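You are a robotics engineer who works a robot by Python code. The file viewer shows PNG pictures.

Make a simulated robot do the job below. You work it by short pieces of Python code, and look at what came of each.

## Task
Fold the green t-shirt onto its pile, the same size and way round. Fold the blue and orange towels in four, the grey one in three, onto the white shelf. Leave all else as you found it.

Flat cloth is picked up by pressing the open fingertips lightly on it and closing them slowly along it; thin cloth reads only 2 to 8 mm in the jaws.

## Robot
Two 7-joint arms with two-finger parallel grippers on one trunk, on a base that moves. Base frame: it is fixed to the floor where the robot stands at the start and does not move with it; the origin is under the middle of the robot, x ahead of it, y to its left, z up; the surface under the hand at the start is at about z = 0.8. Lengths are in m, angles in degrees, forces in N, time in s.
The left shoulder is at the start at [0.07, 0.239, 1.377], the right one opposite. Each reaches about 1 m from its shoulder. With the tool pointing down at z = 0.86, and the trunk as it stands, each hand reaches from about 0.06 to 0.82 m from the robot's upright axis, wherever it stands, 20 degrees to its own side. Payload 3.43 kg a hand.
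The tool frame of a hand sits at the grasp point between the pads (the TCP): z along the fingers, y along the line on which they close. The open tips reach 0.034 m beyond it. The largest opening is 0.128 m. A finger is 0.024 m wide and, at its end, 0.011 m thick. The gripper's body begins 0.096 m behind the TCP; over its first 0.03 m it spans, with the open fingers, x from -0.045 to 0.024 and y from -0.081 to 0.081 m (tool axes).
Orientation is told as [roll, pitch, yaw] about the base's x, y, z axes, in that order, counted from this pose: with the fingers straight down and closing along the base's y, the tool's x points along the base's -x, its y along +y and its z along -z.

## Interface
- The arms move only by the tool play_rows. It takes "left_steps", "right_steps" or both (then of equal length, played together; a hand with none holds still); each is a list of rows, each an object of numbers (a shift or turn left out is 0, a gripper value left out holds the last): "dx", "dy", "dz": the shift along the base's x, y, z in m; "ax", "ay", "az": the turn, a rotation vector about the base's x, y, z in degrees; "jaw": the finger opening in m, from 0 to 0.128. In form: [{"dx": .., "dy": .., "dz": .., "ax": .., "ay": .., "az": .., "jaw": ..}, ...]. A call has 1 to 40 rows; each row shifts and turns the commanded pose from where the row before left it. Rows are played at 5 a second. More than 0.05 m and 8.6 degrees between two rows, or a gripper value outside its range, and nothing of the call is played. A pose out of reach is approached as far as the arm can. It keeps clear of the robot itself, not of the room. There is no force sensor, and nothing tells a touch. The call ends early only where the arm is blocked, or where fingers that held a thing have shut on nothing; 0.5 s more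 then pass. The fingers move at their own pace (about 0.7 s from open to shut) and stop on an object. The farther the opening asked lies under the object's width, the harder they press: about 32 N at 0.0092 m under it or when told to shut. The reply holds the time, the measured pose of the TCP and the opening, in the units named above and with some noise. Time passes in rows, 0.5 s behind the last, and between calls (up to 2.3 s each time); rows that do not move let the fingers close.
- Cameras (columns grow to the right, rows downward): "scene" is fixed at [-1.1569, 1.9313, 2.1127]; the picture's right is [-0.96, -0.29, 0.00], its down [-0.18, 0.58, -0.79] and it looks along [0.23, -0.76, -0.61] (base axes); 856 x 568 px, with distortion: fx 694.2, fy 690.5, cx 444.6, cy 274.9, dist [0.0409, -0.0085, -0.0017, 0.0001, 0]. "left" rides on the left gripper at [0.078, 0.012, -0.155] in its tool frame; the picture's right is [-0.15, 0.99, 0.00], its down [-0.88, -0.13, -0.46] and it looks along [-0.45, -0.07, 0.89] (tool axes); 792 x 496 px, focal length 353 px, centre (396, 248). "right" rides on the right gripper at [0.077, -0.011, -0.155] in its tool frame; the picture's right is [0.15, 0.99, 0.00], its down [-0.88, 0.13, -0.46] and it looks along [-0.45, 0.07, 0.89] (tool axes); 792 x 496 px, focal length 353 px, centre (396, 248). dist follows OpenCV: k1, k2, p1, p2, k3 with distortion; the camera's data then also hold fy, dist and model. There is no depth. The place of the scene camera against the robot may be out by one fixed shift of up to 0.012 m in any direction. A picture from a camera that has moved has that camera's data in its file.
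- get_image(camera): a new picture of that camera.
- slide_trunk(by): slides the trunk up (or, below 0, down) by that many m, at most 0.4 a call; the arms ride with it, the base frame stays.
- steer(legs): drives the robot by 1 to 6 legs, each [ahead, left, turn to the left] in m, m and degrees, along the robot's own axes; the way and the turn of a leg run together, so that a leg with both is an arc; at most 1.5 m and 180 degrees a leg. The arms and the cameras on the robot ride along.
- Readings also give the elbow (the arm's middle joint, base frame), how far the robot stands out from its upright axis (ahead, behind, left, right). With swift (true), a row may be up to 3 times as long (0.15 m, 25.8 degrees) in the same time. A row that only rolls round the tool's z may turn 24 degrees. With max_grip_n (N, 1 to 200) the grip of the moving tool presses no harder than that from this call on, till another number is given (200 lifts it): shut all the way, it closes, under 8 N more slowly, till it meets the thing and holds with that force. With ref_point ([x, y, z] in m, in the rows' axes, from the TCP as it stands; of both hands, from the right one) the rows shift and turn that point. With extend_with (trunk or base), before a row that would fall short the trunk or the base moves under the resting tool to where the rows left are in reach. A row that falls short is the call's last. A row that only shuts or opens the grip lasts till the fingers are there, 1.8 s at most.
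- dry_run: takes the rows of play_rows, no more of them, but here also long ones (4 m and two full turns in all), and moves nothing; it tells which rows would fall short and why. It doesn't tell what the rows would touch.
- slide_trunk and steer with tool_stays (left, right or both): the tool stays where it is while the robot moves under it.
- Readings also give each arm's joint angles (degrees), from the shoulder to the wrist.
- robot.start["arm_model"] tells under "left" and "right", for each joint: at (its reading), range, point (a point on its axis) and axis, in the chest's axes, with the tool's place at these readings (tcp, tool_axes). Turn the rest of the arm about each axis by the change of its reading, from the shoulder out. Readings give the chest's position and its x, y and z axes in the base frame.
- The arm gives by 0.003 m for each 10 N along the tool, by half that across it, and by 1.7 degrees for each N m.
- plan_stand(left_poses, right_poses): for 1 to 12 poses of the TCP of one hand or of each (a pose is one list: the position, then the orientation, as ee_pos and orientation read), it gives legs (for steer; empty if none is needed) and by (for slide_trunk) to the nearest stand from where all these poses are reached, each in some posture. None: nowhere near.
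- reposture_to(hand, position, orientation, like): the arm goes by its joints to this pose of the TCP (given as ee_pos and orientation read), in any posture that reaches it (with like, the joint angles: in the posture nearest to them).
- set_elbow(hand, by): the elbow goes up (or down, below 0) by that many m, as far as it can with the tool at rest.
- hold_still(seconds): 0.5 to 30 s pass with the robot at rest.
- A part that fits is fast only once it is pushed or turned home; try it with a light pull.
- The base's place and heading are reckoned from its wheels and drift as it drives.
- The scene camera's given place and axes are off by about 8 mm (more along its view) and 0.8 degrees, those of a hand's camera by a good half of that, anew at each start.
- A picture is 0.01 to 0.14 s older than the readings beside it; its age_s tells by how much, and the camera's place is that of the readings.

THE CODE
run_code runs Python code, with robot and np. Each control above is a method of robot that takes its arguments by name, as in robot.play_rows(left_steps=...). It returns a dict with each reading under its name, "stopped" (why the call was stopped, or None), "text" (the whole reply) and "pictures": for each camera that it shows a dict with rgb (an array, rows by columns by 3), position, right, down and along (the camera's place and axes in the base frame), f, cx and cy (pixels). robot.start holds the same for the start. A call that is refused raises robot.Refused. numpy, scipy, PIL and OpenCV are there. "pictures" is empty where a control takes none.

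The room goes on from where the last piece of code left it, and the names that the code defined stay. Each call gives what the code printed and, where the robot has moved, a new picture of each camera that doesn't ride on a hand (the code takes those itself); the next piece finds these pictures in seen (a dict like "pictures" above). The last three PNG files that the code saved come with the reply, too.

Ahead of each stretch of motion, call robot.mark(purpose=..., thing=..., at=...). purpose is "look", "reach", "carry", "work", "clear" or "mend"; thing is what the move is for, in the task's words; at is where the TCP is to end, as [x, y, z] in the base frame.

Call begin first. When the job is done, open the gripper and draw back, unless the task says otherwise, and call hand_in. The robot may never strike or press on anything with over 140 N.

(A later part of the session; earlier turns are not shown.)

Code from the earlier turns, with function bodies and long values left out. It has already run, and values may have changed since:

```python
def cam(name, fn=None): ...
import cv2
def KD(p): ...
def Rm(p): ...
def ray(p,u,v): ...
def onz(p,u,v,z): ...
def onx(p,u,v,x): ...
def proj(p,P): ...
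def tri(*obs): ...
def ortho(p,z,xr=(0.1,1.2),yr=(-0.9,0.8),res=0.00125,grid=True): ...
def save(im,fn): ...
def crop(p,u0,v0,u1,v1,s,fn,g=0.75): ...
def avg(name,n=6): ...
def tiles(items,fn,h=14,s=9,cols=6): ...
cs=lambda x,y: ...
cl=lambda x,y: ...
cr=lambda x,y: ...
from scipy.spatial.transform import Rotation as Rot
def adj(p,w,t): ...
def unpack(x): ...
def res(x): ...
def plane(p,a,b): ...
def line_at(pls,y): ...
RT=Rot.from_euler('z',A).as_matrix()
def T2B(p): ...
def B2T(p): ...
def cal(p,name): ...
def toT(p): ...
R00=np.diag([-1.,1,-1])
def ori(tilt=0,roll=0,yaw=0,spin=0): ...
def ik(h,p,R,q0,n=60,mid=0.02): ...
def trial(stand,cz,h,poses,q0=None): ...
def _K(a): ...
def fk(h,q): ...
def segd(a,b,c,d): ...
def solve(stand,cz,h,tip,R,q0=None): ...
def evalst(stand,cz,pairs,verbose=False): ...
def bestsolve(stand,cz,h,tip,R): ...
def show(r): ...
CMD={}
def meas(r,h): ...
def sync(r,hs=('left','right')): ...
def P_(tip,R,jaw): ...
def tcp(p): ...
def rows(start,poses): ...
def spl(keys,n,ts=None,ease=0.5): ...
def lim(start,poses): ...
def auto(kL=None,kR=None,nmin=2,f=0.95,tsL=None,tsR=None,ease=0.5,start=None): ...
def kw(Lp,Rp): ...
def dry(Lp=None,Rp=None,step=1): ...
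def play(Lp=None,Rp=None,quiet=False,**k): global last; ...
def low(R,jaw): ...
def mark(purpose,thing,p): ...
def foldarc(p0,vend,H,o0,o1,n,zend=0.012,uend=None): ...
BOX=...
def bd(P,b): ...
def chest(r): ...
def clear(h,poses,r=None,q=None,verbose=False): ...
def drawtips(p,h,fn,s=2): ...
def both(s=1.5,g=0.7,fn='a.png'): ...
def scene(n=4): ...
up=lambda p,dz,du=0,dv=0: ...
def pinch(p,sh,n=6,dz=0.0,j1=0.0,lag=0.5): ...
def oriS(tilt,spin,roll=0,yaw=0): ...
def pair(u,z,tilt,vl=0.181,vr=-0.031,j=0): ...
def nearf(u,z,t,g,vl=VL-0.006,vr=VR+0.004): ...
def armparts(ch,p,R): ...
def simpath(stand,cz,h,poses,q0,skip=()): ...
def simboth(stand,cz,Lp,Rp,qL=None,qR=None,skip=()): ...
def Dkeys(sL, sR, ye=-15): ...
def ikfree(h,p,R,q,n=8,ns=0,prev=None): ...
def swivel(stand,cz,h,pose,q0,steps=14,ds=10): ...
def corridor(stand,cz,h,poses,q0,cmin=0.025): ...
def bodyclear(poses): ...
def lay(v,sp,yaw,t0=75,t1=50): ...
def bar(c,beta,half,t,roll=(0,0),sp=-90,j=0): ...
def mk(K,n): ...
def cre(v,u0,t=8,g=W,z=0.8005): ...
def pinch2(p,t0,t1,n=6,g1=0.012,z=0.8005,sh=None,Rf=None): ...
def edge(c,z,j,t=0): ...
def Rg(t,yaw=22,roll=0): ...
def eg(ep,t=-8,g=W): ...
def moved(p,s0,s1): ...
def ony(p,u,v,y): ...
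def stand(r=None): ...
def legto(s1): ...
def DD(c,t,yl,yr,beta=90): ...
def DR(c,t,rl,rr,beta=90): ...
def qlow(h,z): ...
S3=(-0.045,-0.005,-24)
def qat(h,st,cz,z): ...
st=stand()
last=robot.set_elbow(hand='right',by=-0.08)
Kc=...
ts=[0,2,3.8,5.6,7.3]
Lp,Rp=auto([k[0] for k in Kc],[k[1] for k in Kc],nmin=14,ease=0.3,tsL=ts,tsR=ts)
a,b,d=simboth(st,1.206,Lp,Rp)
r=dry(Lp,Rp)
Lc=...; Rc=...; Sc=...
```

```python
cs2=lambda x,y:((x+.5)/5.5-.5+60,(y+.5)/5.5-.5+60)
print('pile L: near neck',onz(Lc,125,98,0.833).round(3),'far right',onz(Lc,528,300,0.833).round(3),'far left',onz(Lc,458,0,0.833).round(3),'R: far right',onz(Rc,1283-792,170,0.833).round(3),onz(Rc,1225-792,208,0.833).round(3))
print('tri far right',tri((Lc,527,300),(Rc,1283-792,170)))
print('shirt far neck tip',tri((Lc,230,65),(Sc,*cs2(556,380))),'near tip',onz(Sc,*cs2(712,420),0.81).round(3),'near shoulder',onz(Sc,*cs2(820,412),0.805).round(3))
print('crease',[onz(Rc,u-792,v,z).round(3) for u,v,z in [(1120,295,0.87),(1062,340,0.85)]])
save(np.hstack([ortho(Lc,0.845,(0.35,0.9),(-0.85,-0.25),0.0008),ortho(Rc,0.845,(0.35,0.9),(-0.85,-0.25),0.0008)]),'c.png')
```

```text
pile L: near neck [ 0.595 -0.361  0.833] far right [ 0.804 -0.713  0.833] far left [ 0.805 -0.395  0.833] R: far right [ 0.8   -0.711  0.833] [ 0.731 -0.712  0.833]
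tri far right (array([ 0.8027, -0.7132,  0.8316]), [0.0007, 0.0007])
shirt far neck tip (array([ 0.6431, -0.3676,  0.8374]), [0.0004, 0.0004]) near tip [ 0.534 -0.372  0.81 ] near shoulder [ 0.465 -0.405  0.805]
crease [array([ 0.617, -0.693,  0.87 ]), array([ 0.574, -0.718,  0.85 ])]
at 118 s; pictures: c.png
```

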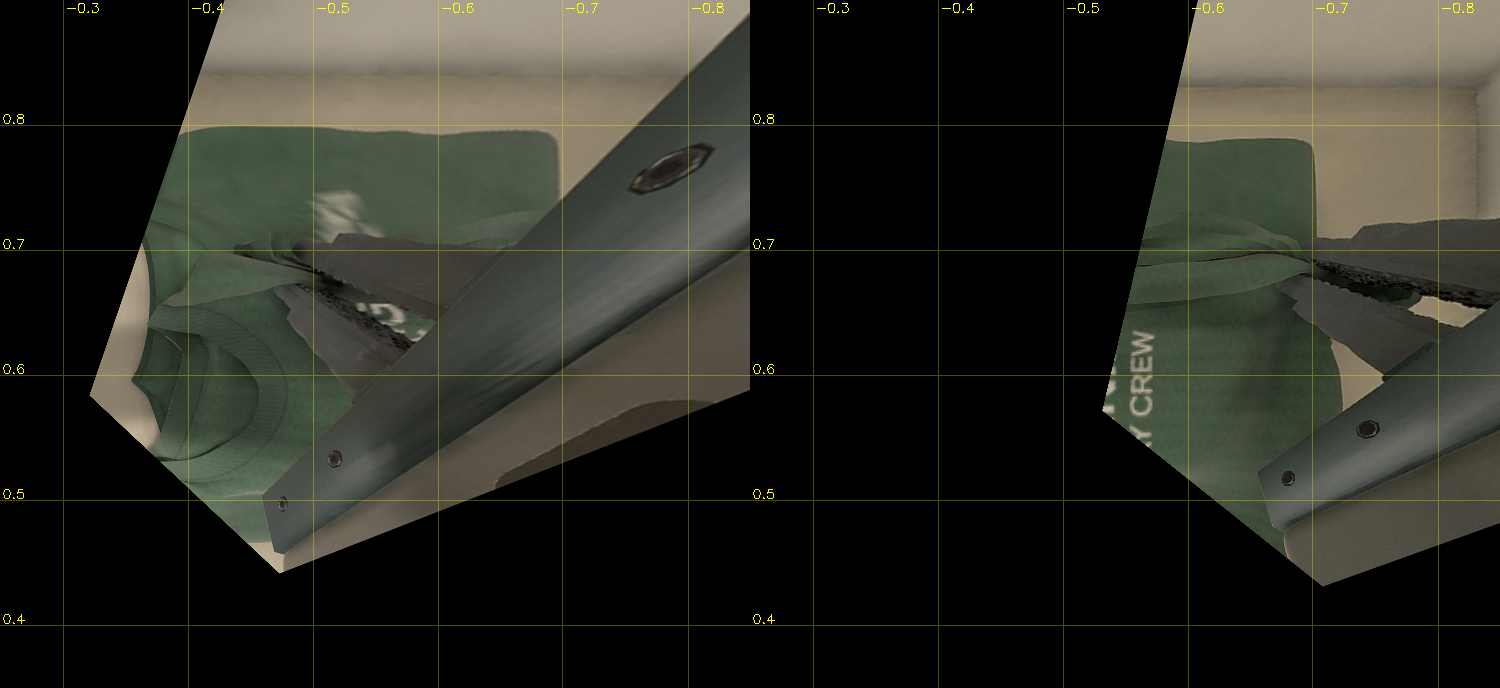

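```python
s0=stand(); S4=(s0[0]+0.098,s0[1]+0.003,s0[2])
mark('carry','green t-shirt',moved(CMD['right'],s0,S4))
last=robot.steer(legs=[legto(S4)]); show(last); sync(last)
Lc,Rc=both(); Sc=scene(); crop(Sc,60,60,300,240,5.5,'b.png')
save(np.hstack([ortho(Lc,0.85,(0.35,0.9),(-0.85,-0.25),0.0008),ortho(Rc,0.85,(0.35,0.9),(-0.85,-0.25),0.0008)]),'c.png')
```

```text
stopped None t 119.7
left tipT [ 0.7661 -0.4616  0.8819] ori [36.4, -0.2, -95.7] gap 0.009 q [80.0, -11.5, -89.2, 47.4, 45.9, -72.3, -16.4] elb [ 0.54 -0.08  1.13]
right tipT [ 0.7663 -0.6613  0.8821] ori [36.2, 0.2, -103.6] gap 0.0072 q [65.8, 27.0, -51.7, 59.4, -136.9, 66.4, -65.4] elb [ 0.28 -0.55  1.06]
baseT [0.053 0.002] -23.8 chest z 1.2057
at 120 s; pictures: scene, a.png, b.png, c.png
```

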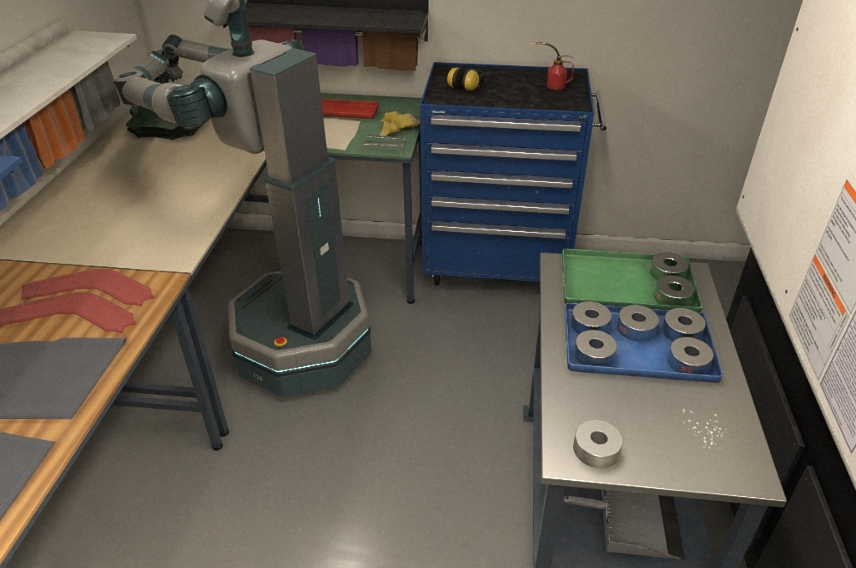

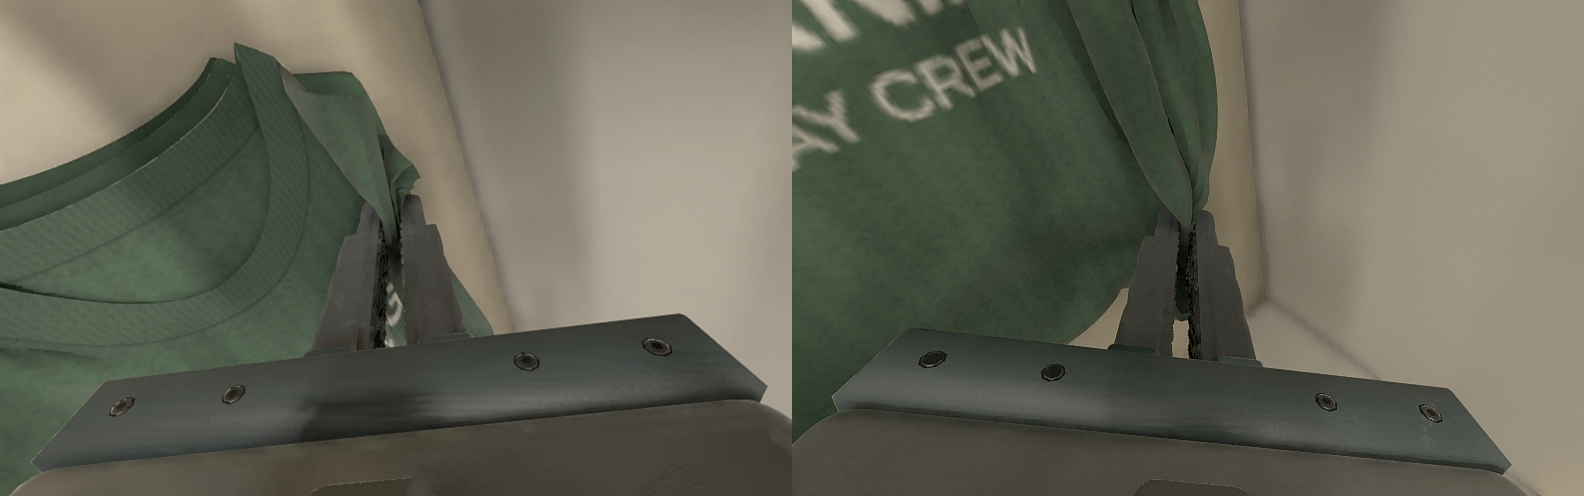

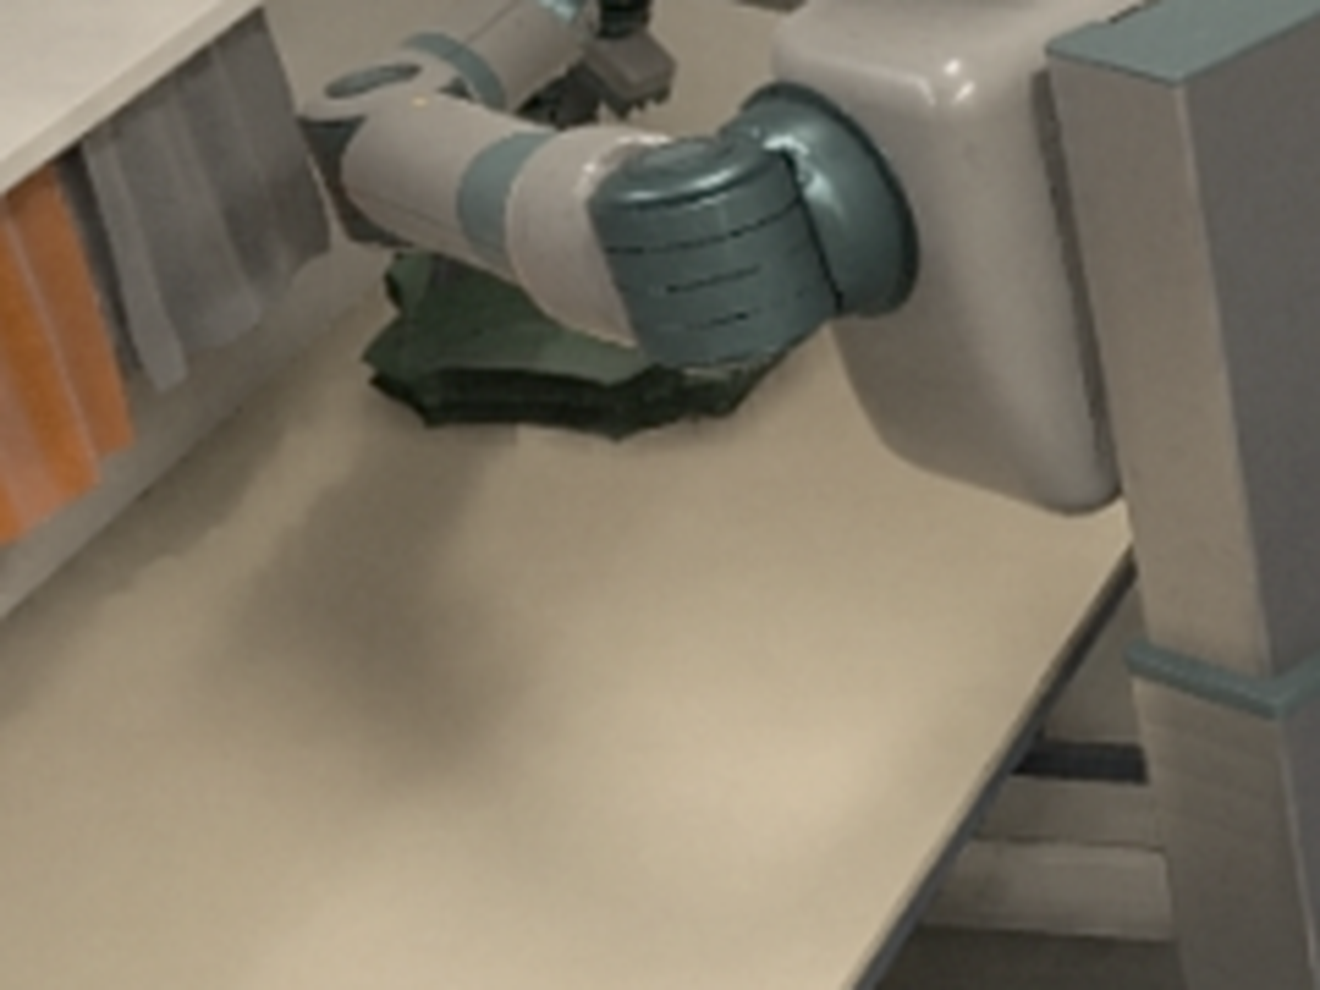

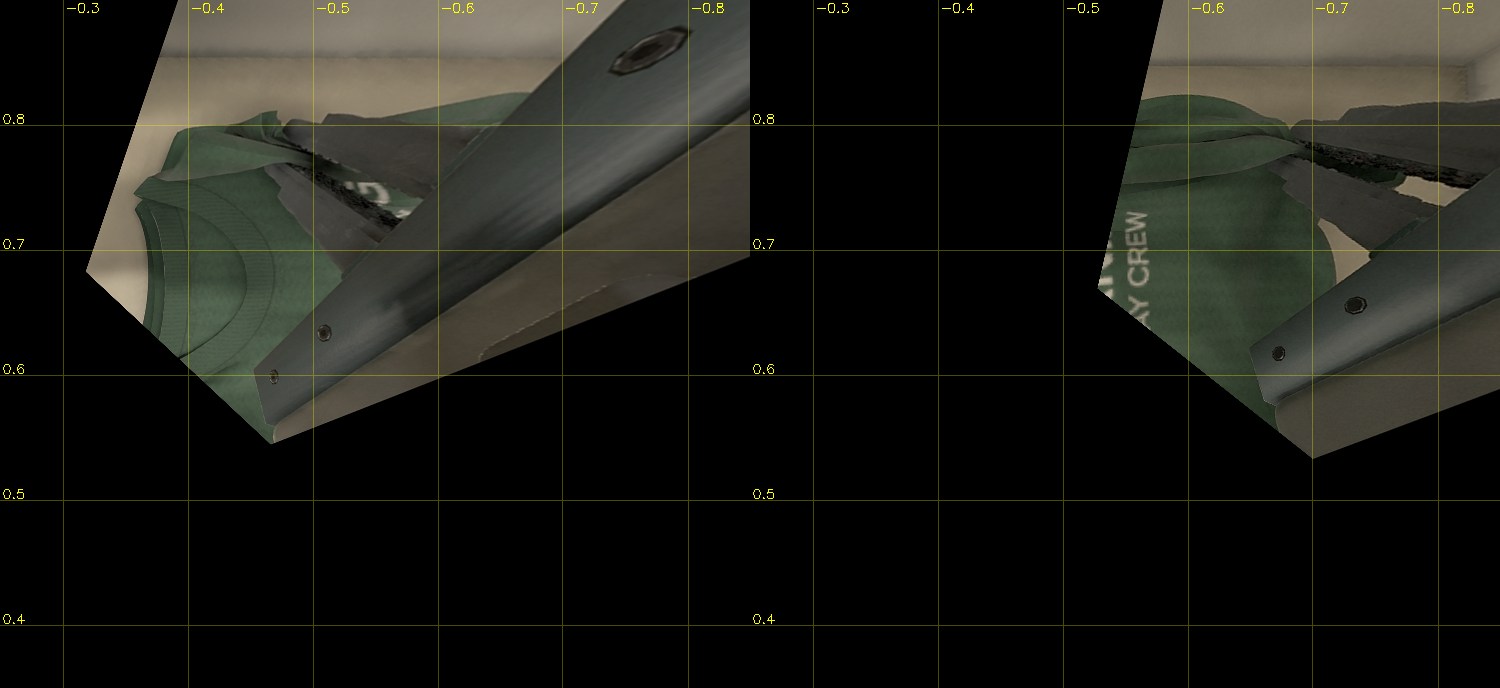

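```python
vc=(CMD['left'][0][1]+CMD['right'][0][1])/2+0.002
def DJ(u,z,t,j,yl=-17,yr=-25,v=None):
    k=DD([u,vc if v is None else v,z],t,yl,yr); return [P_(p[0],p[1],j) for p in k]
K=[DJ(0.766,0.874,35,0),DJ(0.766,0.866,34,0),DJ(0.769,0.868,34,0.02),DJ(0.777,0.874,36,0.036),DJ(0.788,0.882,40,0.042),DJ(0.801,0.889,45,0.042),DJ(0.812,0.896,49,0.042),DJ(0.812,0.912,52,0.042),DJ(0.795,0.935,54,0.045),DJ(0.765,0.955,56,0.05),DJ(0.73,0.968,57,0.055,v=vc+0.01),DJ(0.695,0.975,57,0.06,v=vc+0.025),DJ(0.665,0.978,56,0.06,v=vc+0.045),DJ(0.65,0.978,55,0.06,v=vc+0.06)]
Lp=[k[0] for k in K];Rp=[k[1] for k in K]
st=stand();a,b,d=simboth(st,1.206,Lp,Rp);print(lim(CMD['left'],Lp),a[0],a[1],b[0],b[1],d)
print(b[2][:,1].round(2)[-4:],a[2][:,1].round(2)[-4:])
r=dry(Lp,Rp)
if 'every row' in r['text']:
    mark('clear','green t-shirt',Rp[10]); play(Lp[:11],Rp[:11])
    Lc,Rc=both(); Sc=scene(); crop(Sc,60,60,300,240,5.5,'b.png')
    save(np.hstack([ortho(Lc,0.85,(0.35,0.9),(-0.85,-0.25),0.0008),ortho(Rc,0.85,(0.35,0.9),(-0.85,-0.25),0.0008)]),'c.png')
```

```text
(np.float64(0.7759707263099205), np.float64(0.5813953488372101)) (8, 2, 2) (0.022, 'cam', 'wtow', 6) (14, 5, 13) (0.022, 'upper', 'dark', 13) 0.164
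[[ 0.19 -0.61  1.08]
 [ 0.17 -0.63  1.08]
 [ 0.15 -0.63  1.09]
 [ 0.14 -0.64  1.09]] [[ 0.56 -0.05  1.13]
 [ 0.56 -0.04  1.13]
 [ 0.57 -0.03  1.13]
 [ 0.57 -0.02  1.13]]
every row is in reach
stopped None t 123.2
left tipT [ 0.7289 -0.4493  0.9679] ori [57.1, 0.0, -96.0] gap 0.0546 q [83.9, -5.6, -95.5, 75.4, 27.8, -85.3, 4.6] elb [ 0.57 -0.05  1.16]
right tipT [ 0.7293 -0.6486  0.9683] ori [57.2, 0.0, -104.1] gap 0.0554 q [57.4, 38.8, -49.4, 89.7, -153.2, 62.0, -46.9] elb [ 0.2  -0.6   1.03]
baseT [0.053 0.002] -23.8 chest z 1.2049
 err left [-1.1  0.2 -0.1] [-0.  -0.1 -0.1]
 err right [-0.7  0.9  0.3] [-0.1 -0.2 -0.2]
at 123 s; pictures: scene, a.png, b.png, c.png
```

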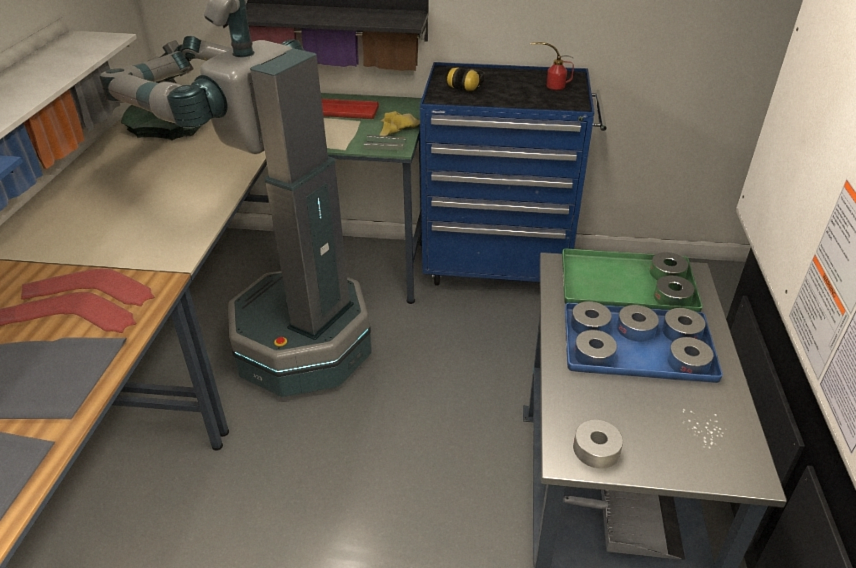

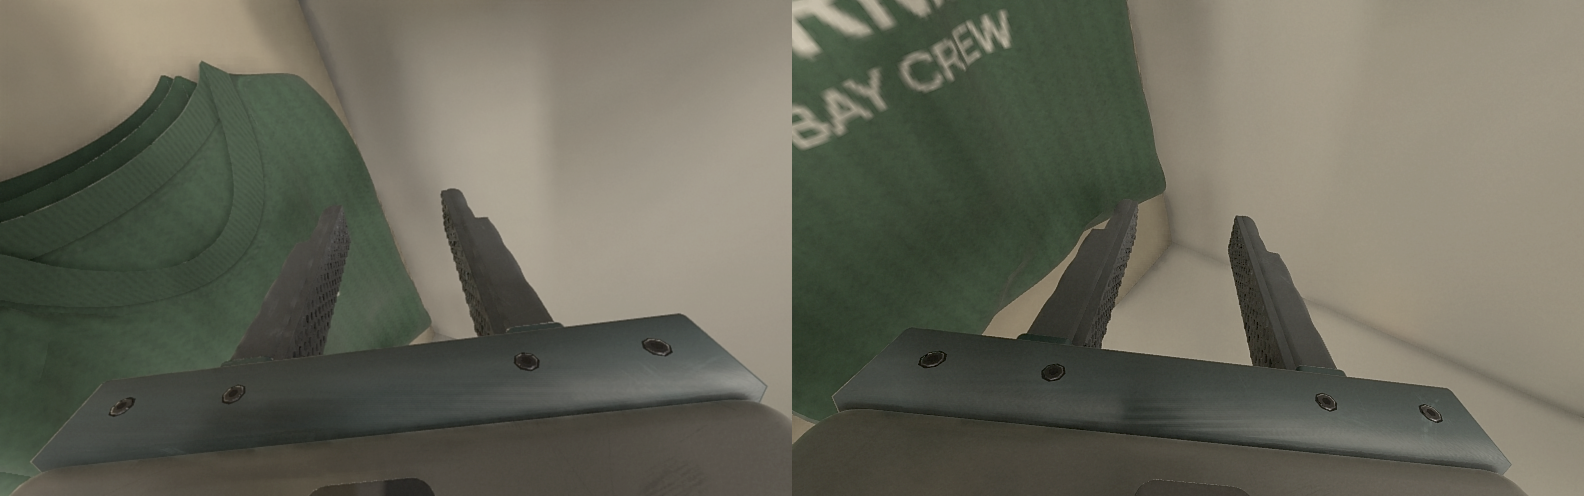

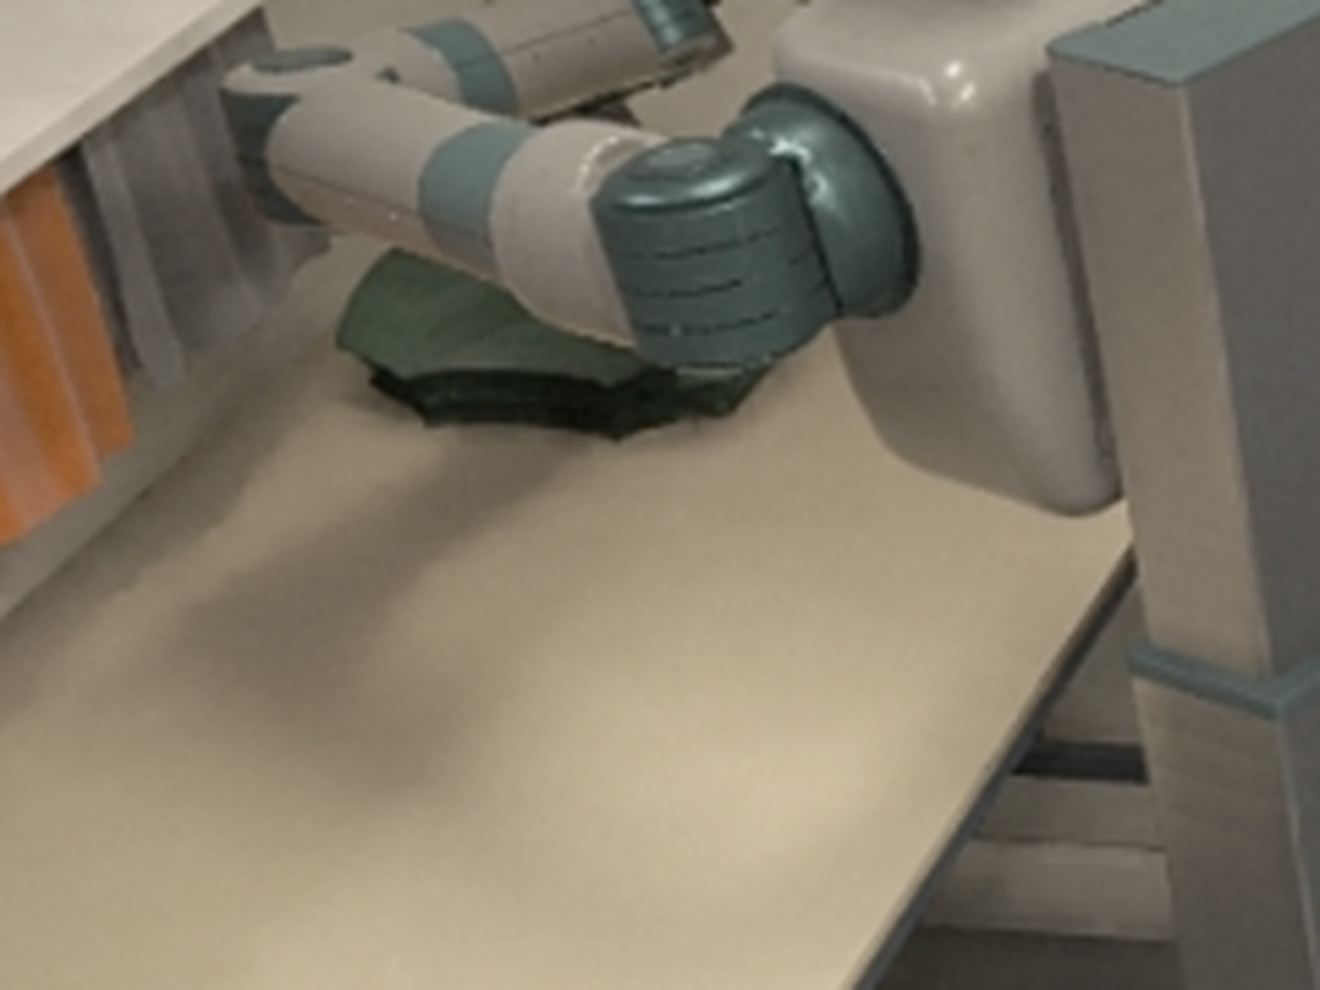

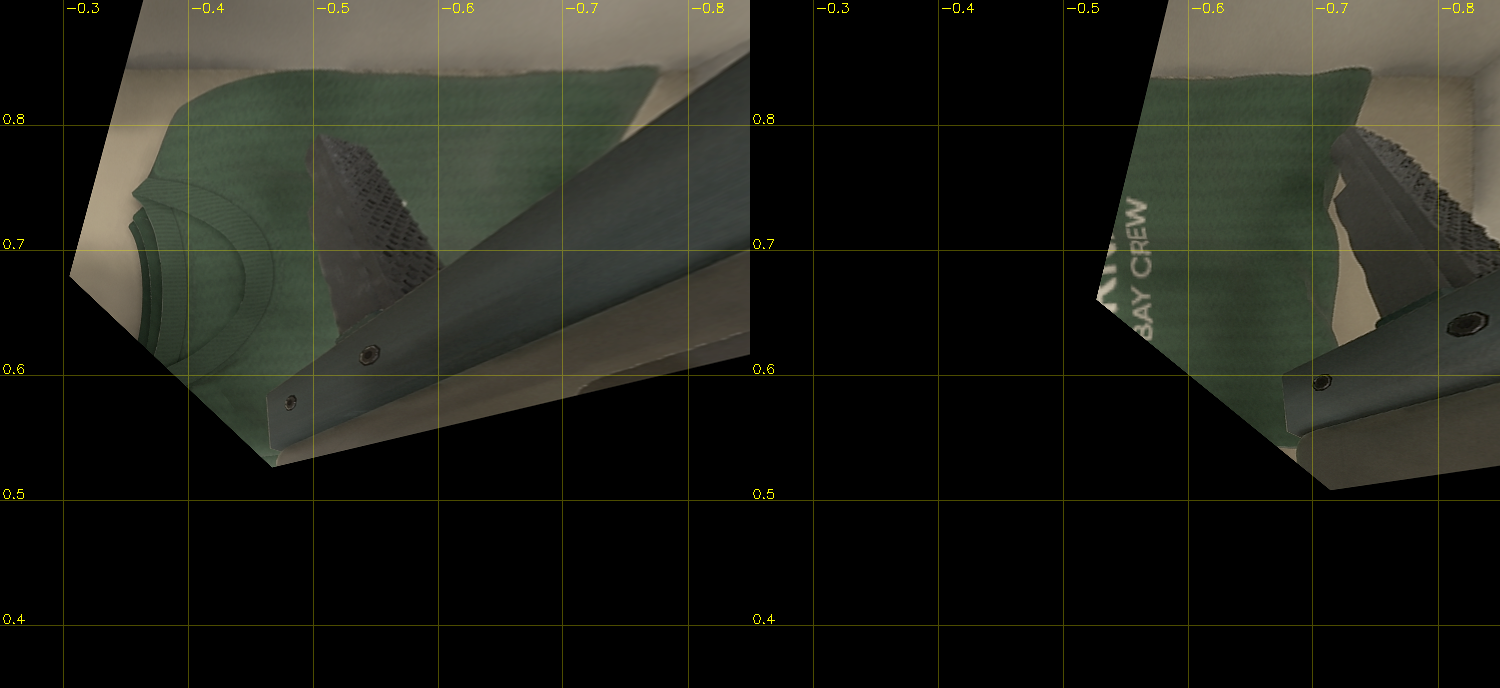

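```python
print('far right corner',tri((Lc,432,320),(Rc,1166-792,188)))
s0=stand(); S5=(-0.14,0.06,-20)
mark('clear','green t-shirt',moved(CMD['right'],s0,S5))
last=robot.steer(legs=[legto(S5)]); show(last); sync(last)
Lc,Rc=both(); Sc=scene(8); crop(Sc,100,70,250,160,9,'b.png')
save(np.hstack([ortho(Lc,0.85,(0.4,0.95),(-0.85,-0.25),0.0008),ortho(Rc,0.85,(0.4,0.95),(-0.85,-0.25),0.0008)]),'c.png')
```

```text
far right corner (array([ 0.8123, -0.7104,  0.8828]), [0.0018, 0.0018])
stopped None t 125.7
left tipT [ 0.5637 -0.3472  0.9684] ori [57.1, 0.0, -92.3] gap 0.0546 q [84.0, -5.6, -95.5, 75.5, 27.8, -85.4, 4.6] elb [0.38 0.04 1.16]
right tipT [ 0.5775 -0.5462  0.9692] ori [57.2, 0.0, -100.4] gap 0.0554 q [57.5, 38.8, -49.4, 89.7, -153.2, 62.1, -46.9] elb [ 0.04 -0.53  1.03]
baseT [-0.137  0.057] -20.3 chest z 1.2049
at 126 s; pictures: scene, a.png, b.png, c.png
```

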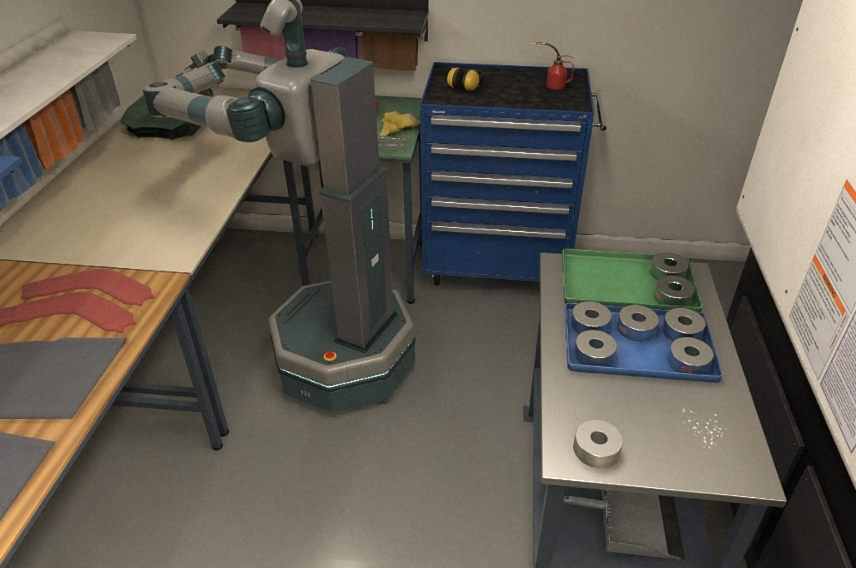

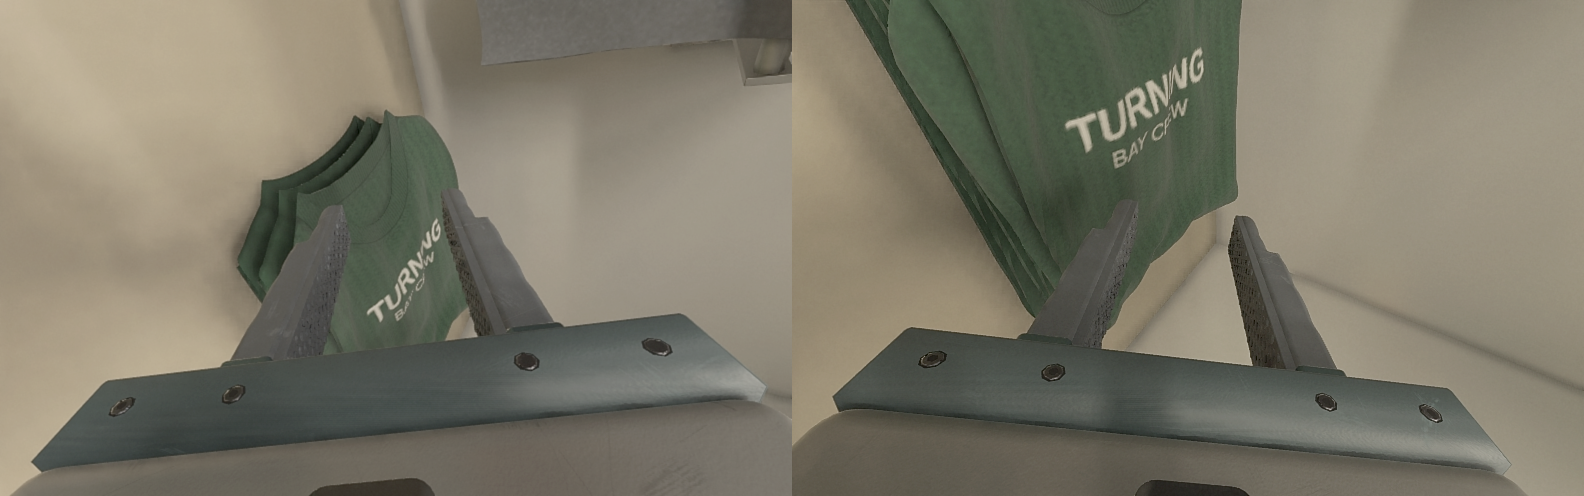

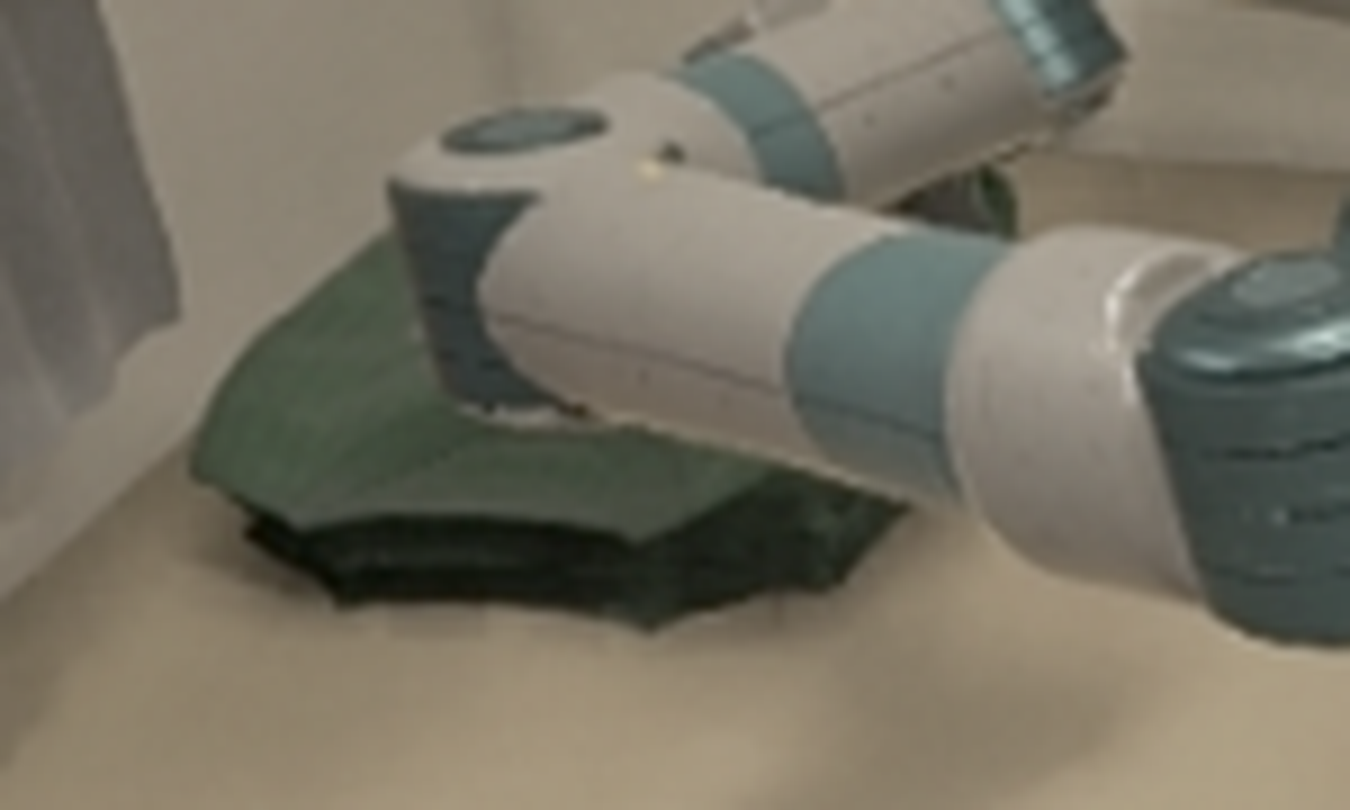

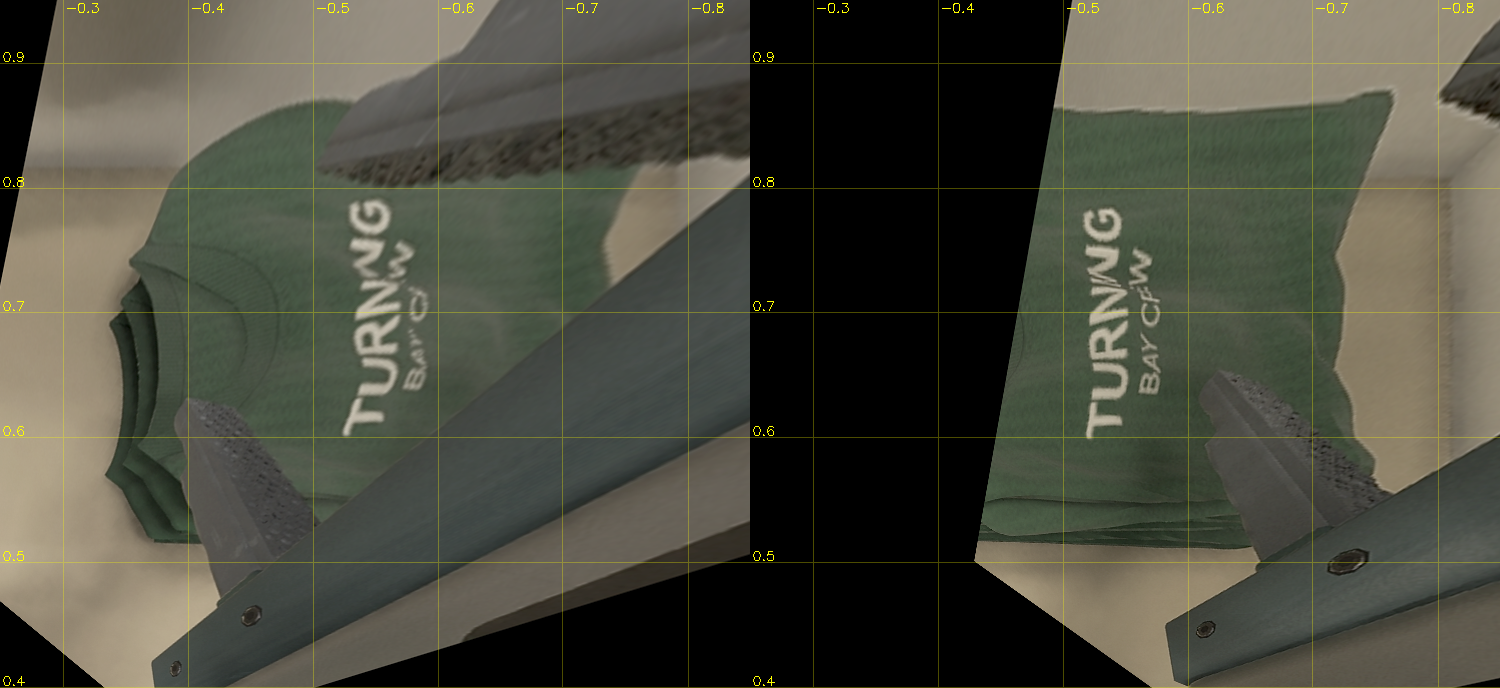

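```python
Lc=toT(cal(avg('left',4),'left'));Rc=toT(cal(avg('right',4),'right'))
def hmap(A,B,ur,vr,zs,res=0.002,win=13):
    best=None
    for z in zs:
        a=ortho(A,z,ur,vr,res,False).astype(np.float32).mean(2); b=ortho(B,z,ur,vr,res,False).astype(np.float32).mean(2)
        f=lambda x:cv2.blur(x,(win,win))
        a=a-cv2.GaussianBlur(a,(0,0),4);b=b-cv2.GaussianBlur(b,(0,0),4)
        c=f(a*b)/np.sqrt(f(a*a)*f(b*b)+1e-2)
        if best is None: best=c;Z=np.full(c.shape,z)
        else: m=c>best;best[m]=c[m];Z[m]=z
    return Z,best
Z,c=hmap(Lc,Rc,(0.5,0.86),(-0.74,-0.33),np.arange(0.80,0.91,0.002))
for i in range(5,Z.shape[0],10): print('%.2f'%(0.86-i*0.002),' '.join(('%3d'%((Z[i,j]-0.8)*1000) if c[i,j]>0.6 else '  .') for j in range(5,Z.shape[1],10)))
crop(Lc,220,90,490,350,4.5,'a.png',0.6);crop(Rc,30,0,470,340,3.2,'b.png',0.6)
```

```text
0.85   .   .   .   .   .   .   .   .   .   .   .   .   .   .   .  18   .   .   .  70
0.83   .   .   .   .   .   .   .   .   .   .   .   .   .   .   .   .   .  78  80   .
0.81   .   .   .   .   .   .   .   .   .   .   .   .   .   .   .  86  86  90   .   .
0.79   .   .   .   .   .   .   .   .   .   .   .   .   .   .  96  94 102  90   .   .
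0.77   .   .   .   .   .   .   .   .   .   .   .   . 104 102 100   .   .   .  72   .
0.75   .   .   .   .   .   .   .   .   .   .   .   . 108 106   .   .   .   .  70  70
0.73   .   .   .   .   .   .   .   .  60   .  80  74  60   .   .   .   .  66  68  64
0.71   .   .   .   .   .   .   .   .  64   .  88   .   .   .   .   .  78  72   . 102
0.69   .   .   .   .   . 108   .   .  66   .   .   .   .   .   .   .   .   .   .   .
0.67   .   .   .   .   . 108   .   .  66   .   .   .  66   .   .   .   .   .   .   .
0.65   .   .   .   .   .   .   .   .  66   .   .   .  66  24   .   .   .   .   .   .
0.63   .   .   .   .   .   .   .   .  68   .   .   .  66   .   .   .   .   .   .   .
0.61   .   .   .   .   .   .   .   .  58   .   .  64   .   .   .   .   .   .   .   .
0.59   .   .   .   .   .   .   .   .  58  58  58   .   .   .   .   .   .   .   .   .
0.57   .   .   .   .   .   .   .   .  70  82   .   .   .   .   .   .   .   .   .   .
0.55   .   .   .   .   .   .   .  72  70   .   .   .   .   .   .   .   .   .   .   .
0.53   .   .   .   .   .   .   .   .   .   .   .   .   .   .   .   .   .   .   .   .
0.51   .   .   .   .   .   .   .   .   .   .   .   .   .   .   .   .   .   .   .   .
at 126 s; pictures: a.png, b.png
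```

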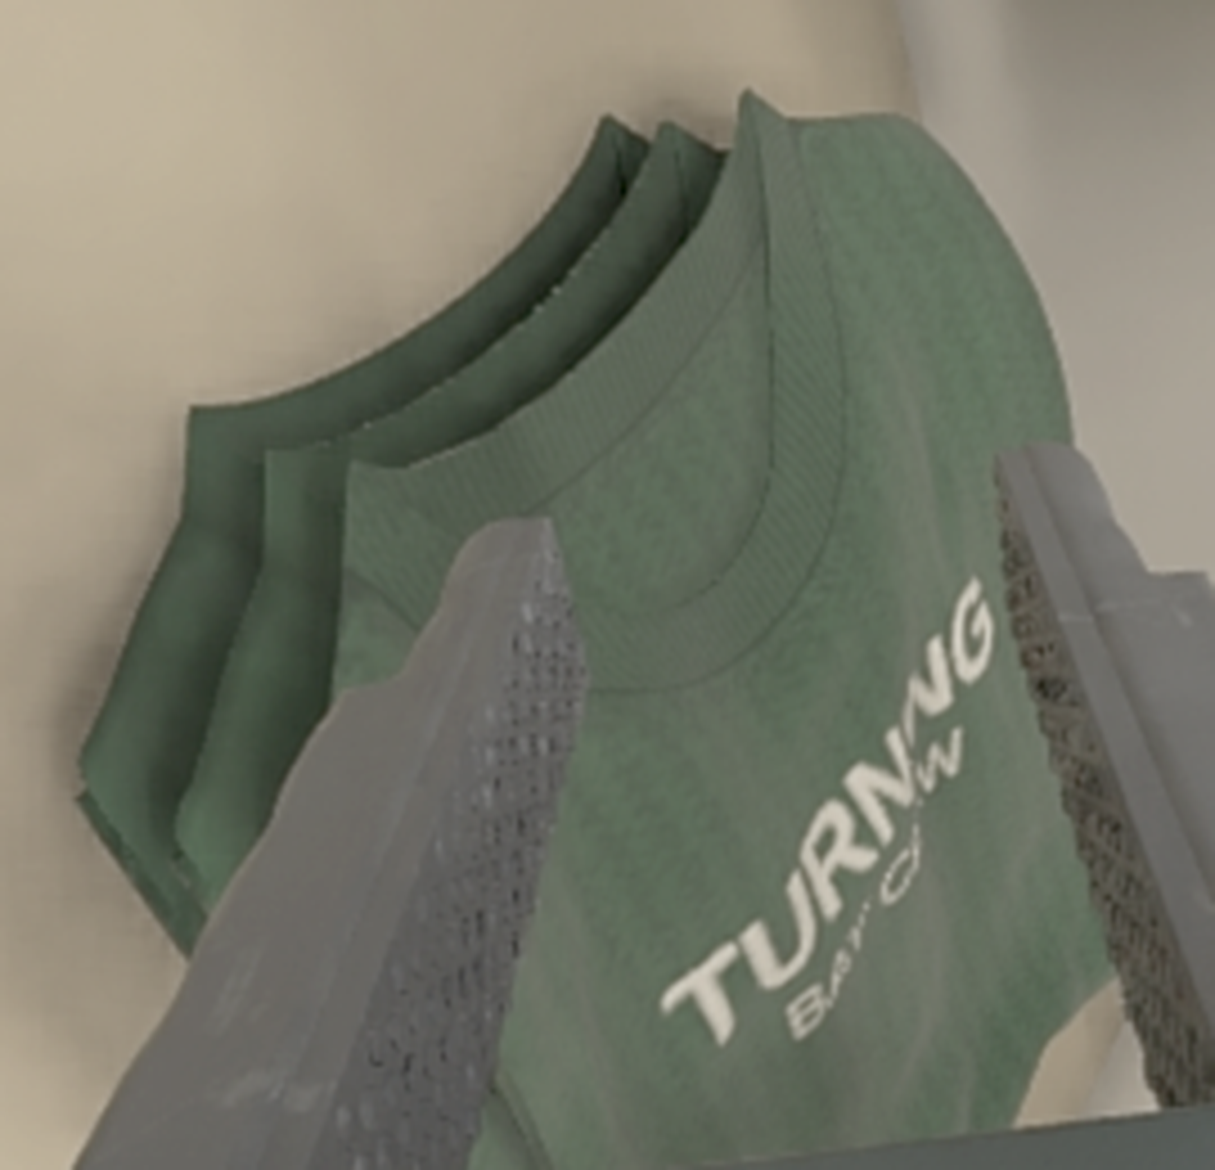

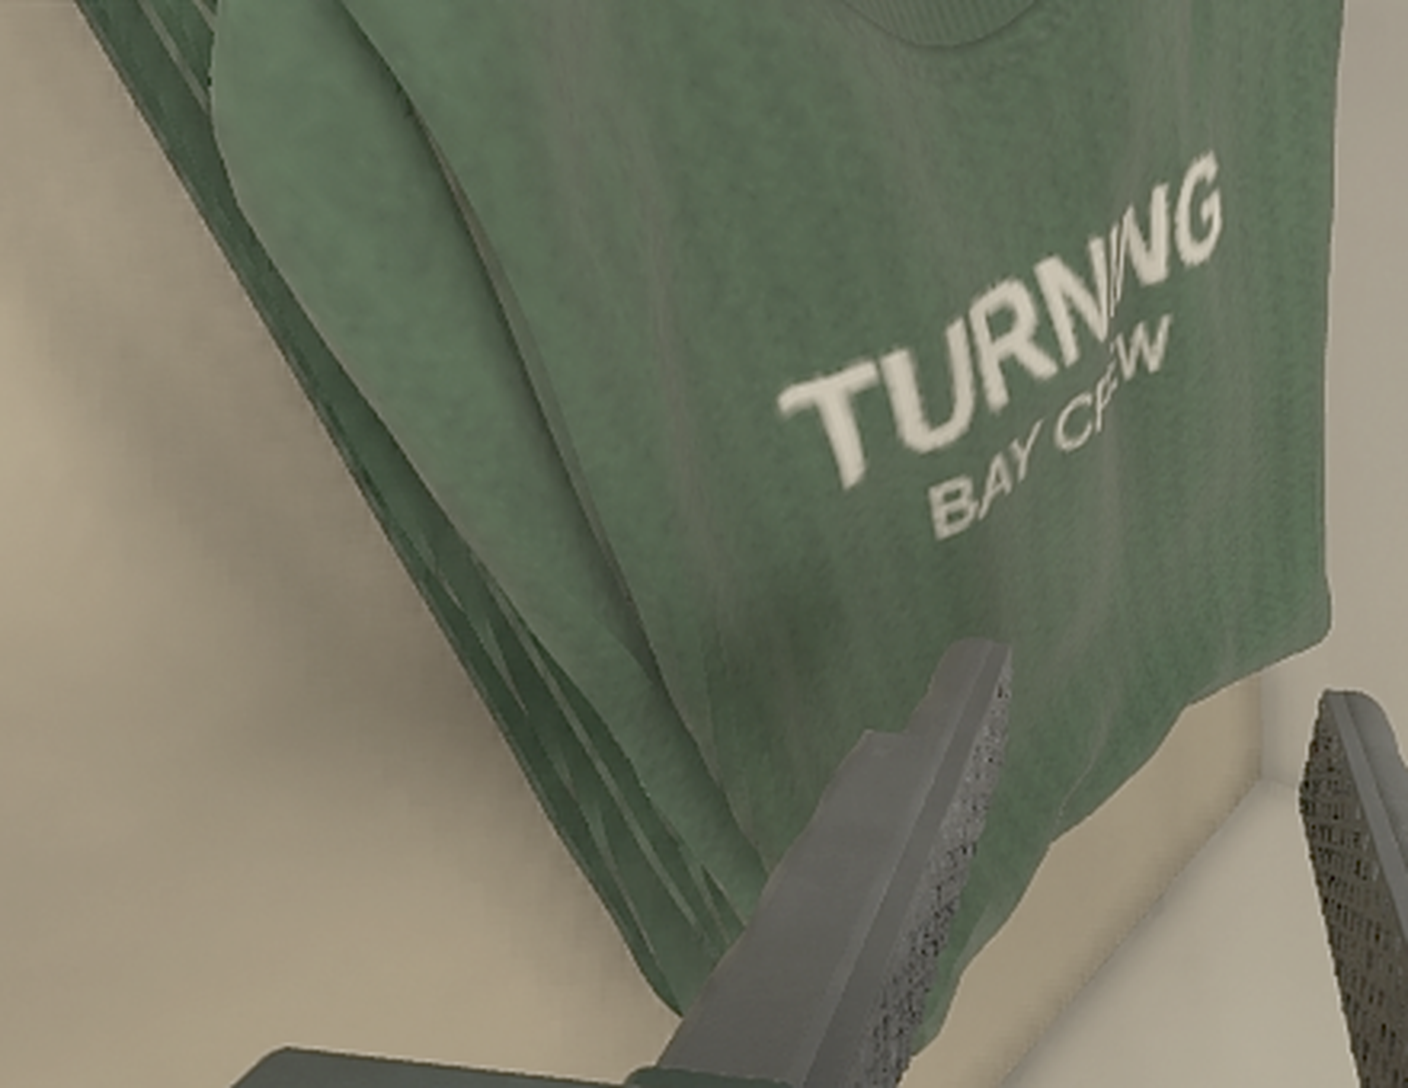

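```python
SB=(-0.14,0.30,0); st=stand(); cz=last['chest position'][2]
pL0=P_([0.60,0.43,0.97],ori(85,0,0,-90),0.06); pR0=P_([0.60,0.25,0.97],ori(85,0,0,90),0.06)
tL,tR=moved(pL0,SB,st),moved(pR0,SB,st); print(tL[0],tR[0])
out,_=swivel(st,cz,'right',tR,[60,20,-60,90,0,-45,-40],steps=10,ds=10)
for r in out: print('  ',r[0],r[1:5],r[5].round())
qT=min(out,key=lambda r:abs(r[0][2]-1.03))[5]
o,Rs=chest(last); q0=np.array(last['right_joint angles'])
for s in np.linspace(0,1,9):
    P,Rc_,pts,_=fk('right',q0+(qT-q0)*s); p=Rs@P+o;R=Rs@Rc_; ch=np.array([pts[1],pts[3],pts[5]])@Rs.T+o
    cc=min((round(float(bd(Q,b).min()-rad),3),nm,bn) for nm,(Q,rad) in armparts(ch,p,R).items() for bn,b in BOX.items())
    print(round(s,2),(p+0.034*R[:,2]).round(2),ch[2].round(2),cc)
Lp,_=auto([tL]); print(len(Lp)); clear('left',Lp)
```

```text
[ 0.60178675 -0.07810262  0.97      ] [ 0.53933833 -0.24692263  0.97      ]
   [ 0.01 -0.22  0.81] (21, 2, 0.05, 'table') [ 19.  -2. -30. 110. -35. -54. -56.]
   [ 0.01 -0.19  0.81] (17, 2, 0.05, 'table') [ 17.  -6. -25. 110. -34. -51. -62.]
   [ 0.   -0.16  0.81] (12, 2, 0.051, 'table') [ 15. -11. -21. 110. -33. -47. -69.]
   [ 0.   -0.12  0.81] (8, 2, 0.053, 'table') [ 14. -15. -17. 110. -31. -44. -75.]
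   [ 0.02 -0.26  0.82] (26, 2, 0.052, 'table') [ 22.   3. -35. 110. -35. -58. -49.]
   [ 0.   -0.09  0.82] (4, 2, 0.056, 'table') [ 12. -19. -13. 110. -28. -41. -83.]
   [ 0.02 -0.29  0.83] (30, 2, 0.055, 'table') [ 25.   7. -40. 110. -35. -61. -43.]
   [ 0.01 -0.06  0.83] (0, 2, 0.06, 'table') [ 12. -23.  -9. 110. -25. -39. -90.]
   [ 0.03 -0.32  0.84] (33, 2, 0.061, 'table') [ 29.  10. -45. 110. -35. -65. -38.]
   [ 0.04 -0.35  0.86] (34, 4, 0.066, 'table') [ 32.  14. -51. 110. -34. -68. -32.]
   [ 0.06 -0.37  0.88] (34, 4, 0.074, 'table') [ 37.  17. -56. 110. -33. -72. -27.]
   [ 0.07 -0.39  0.9 ] (34, 4, 0.084, 'table') [ 41.  19. -62. 110. -32. -75. -22.]
   [ 0.08 -0.41  0.93] (34, 4, 0.097, 'table') [ 45.  21. -68. 110. -30. -78. -16.]
   [ 0.09 -0.43  0.95] (34, 4, 0.112, 'table') [ 50.  22. -75. 110. -28. -81. -11.]
   [ 0.11 -0.44  0.98] (32, 6, 0.129, 'table') [ 55.  23. -81. 110. -26. -83.  -6.]
   [ 0.12 -0.45  1.01] (29, 6, 0.139, 'table') [ 60.  24. -87. 110. -24. -86.  -1.]
   [ 0.13 -0.45  1.03] (27, 6, 0.139, 'table') [ 65.  24. -93. 110. -21. -88.   4.]
   [ 0.15 -0.45  1.06] (25, 6, 0.139, 'table') [ 70.  23. -99. 110. -19. -90.   9.]
   [ 0.16 -0.45  1.09] (24, 6, 0.139, 'table') [  74.   22. -106.  110.  -16.  -91.   15.]
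   [ 0.17 -0.45  1.12] (22, 6, 0.135, 'dark') [  79.   21. -112.  110.  -13.  -93.   20.]
0.0 [ 0.57 -0.55  0.97] [ 0.36 -0.46  1.12] (0.093, 'body', 'dark')
0.12 [ 0.61 -0.38  0.98] [ 0.37 -0.42  1.1 ] (0.117, 'upper', 'dark')
0.25 [ 0.6  -0.25  1.03] [ 0.37 -0.37  1.09] (0.124, 'upper', 'dark')
0.38 [ 0.58 -0.16  1.09] [ 0.37 -0.33  1.07] (0.132, 'upper', 'dark')
0.5 [ 0.56 -0.13  1.14] [ 0.36 -0.29  1.05] (0.139, 'upper', 'dark')
0.62 [ 0.56 -0.14  1.16] [ 0.35 -0.25  1.04] (0.146, 'upper', 'dark')
0.75 [ 0.57 -0.18  1.13] [ 0.33 -0.21  1.02] (0.154, 'upper', 'dark')
0.88 [ 0.57 -0.21  1.06] [ 0.31 -0.18  1.01] (0.142, 'body', 'table')
1.0 [ 0.54 -0.25  0.97] [ 0.29 -0.16  0.99] (0.098, 'body', 'table')
8
left clear<6cm: {} end q [  77.   33. -110.  116.  -18.  -87.   18.] elb [0.42 0.32 1.11]
at 126 s; pictures: none, as the robot has not moved
```

```python
pL0=P_([0.57,0.44,0.97],ori(85,0,0,-90),0.06); pR0=P_([0.57,0.23,0.97],ori(85,0,0,90),0.06)
tL,tR=moved(pL0,SB,st),moved(pR0,SB,st)
Lp,_=auto([tL],nmin=9); clear('left',Lp)
r=dry(Lp,None)
if 'every row' in r['text']:
    mark('reach','blue towel',pL0); play(Lp,None)
    def repost(h,p,like):
        global last
        eul=Rot.from_matrix(RT@p[1]@R00).as_euler('xyz',degrees=True)
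        last=robot.reposture_to(hand=h,position=[float(x) for x in tcp(p)],orientation=[float(x) for x in eul],like=[float(x) for x in like]); show(last); sync(last,[h])
    repost('right',tR,qT)
```

```text
left clear<6cm: {} end q [  77.   35. -111.  121.  -20.  -91.   18.] elb [0.42 0.34 1.11]
every row is in reach
stopped None t 129.0
left tipT [ 0.5789 -0.0583  0.9694] ori [84.9, -0.2, -99.4] gap 0.0606 q [81.6, 33.2, -117.0, 121.6, -17.8, -92.5, 22.8] elb [0.43 0.33 1.13]
right tipT [ 0.5777 -0.5458  0.9692] ori [57.2, 0.0, -100.4] gap 0.0554 q [57.5, 38.8, -49.4, 89.6, -153.1, 62.0, -47.0] elb [ 0.04 -0.53  1.03]
baseT [-0.137  0.057] -20.3 chest z 1.2044
 err left [ 1.8  0.  -0.6] [-0.2  0.2 -0.2]
 err right [0.3 0.4 0. ] [0. 0. 0.]
stopped None t 134.5
left tipT [ 0.579  -0.0577  0.9696] ori [84.9, -0.2, -99.5] gap 0.0606 q [81.6, 33.3, -117.0, 121.6, -17.7, -92.4, 22.8] elb [0.43 0.33 1.14]
right tipT [ 0.5043 -0.2551  0.97  ] ori [-85.1, 0.0, 81.1] gap 0.0554 q [68.1, 27.0, -99.4, 117.9, -21.4, -93.3, 7.5] elb [ 0.13 -0.47  1.05]
baseT [-0.137  0.057] -20.4 chest z 1.2044
at 135 s; pictures: scene
```

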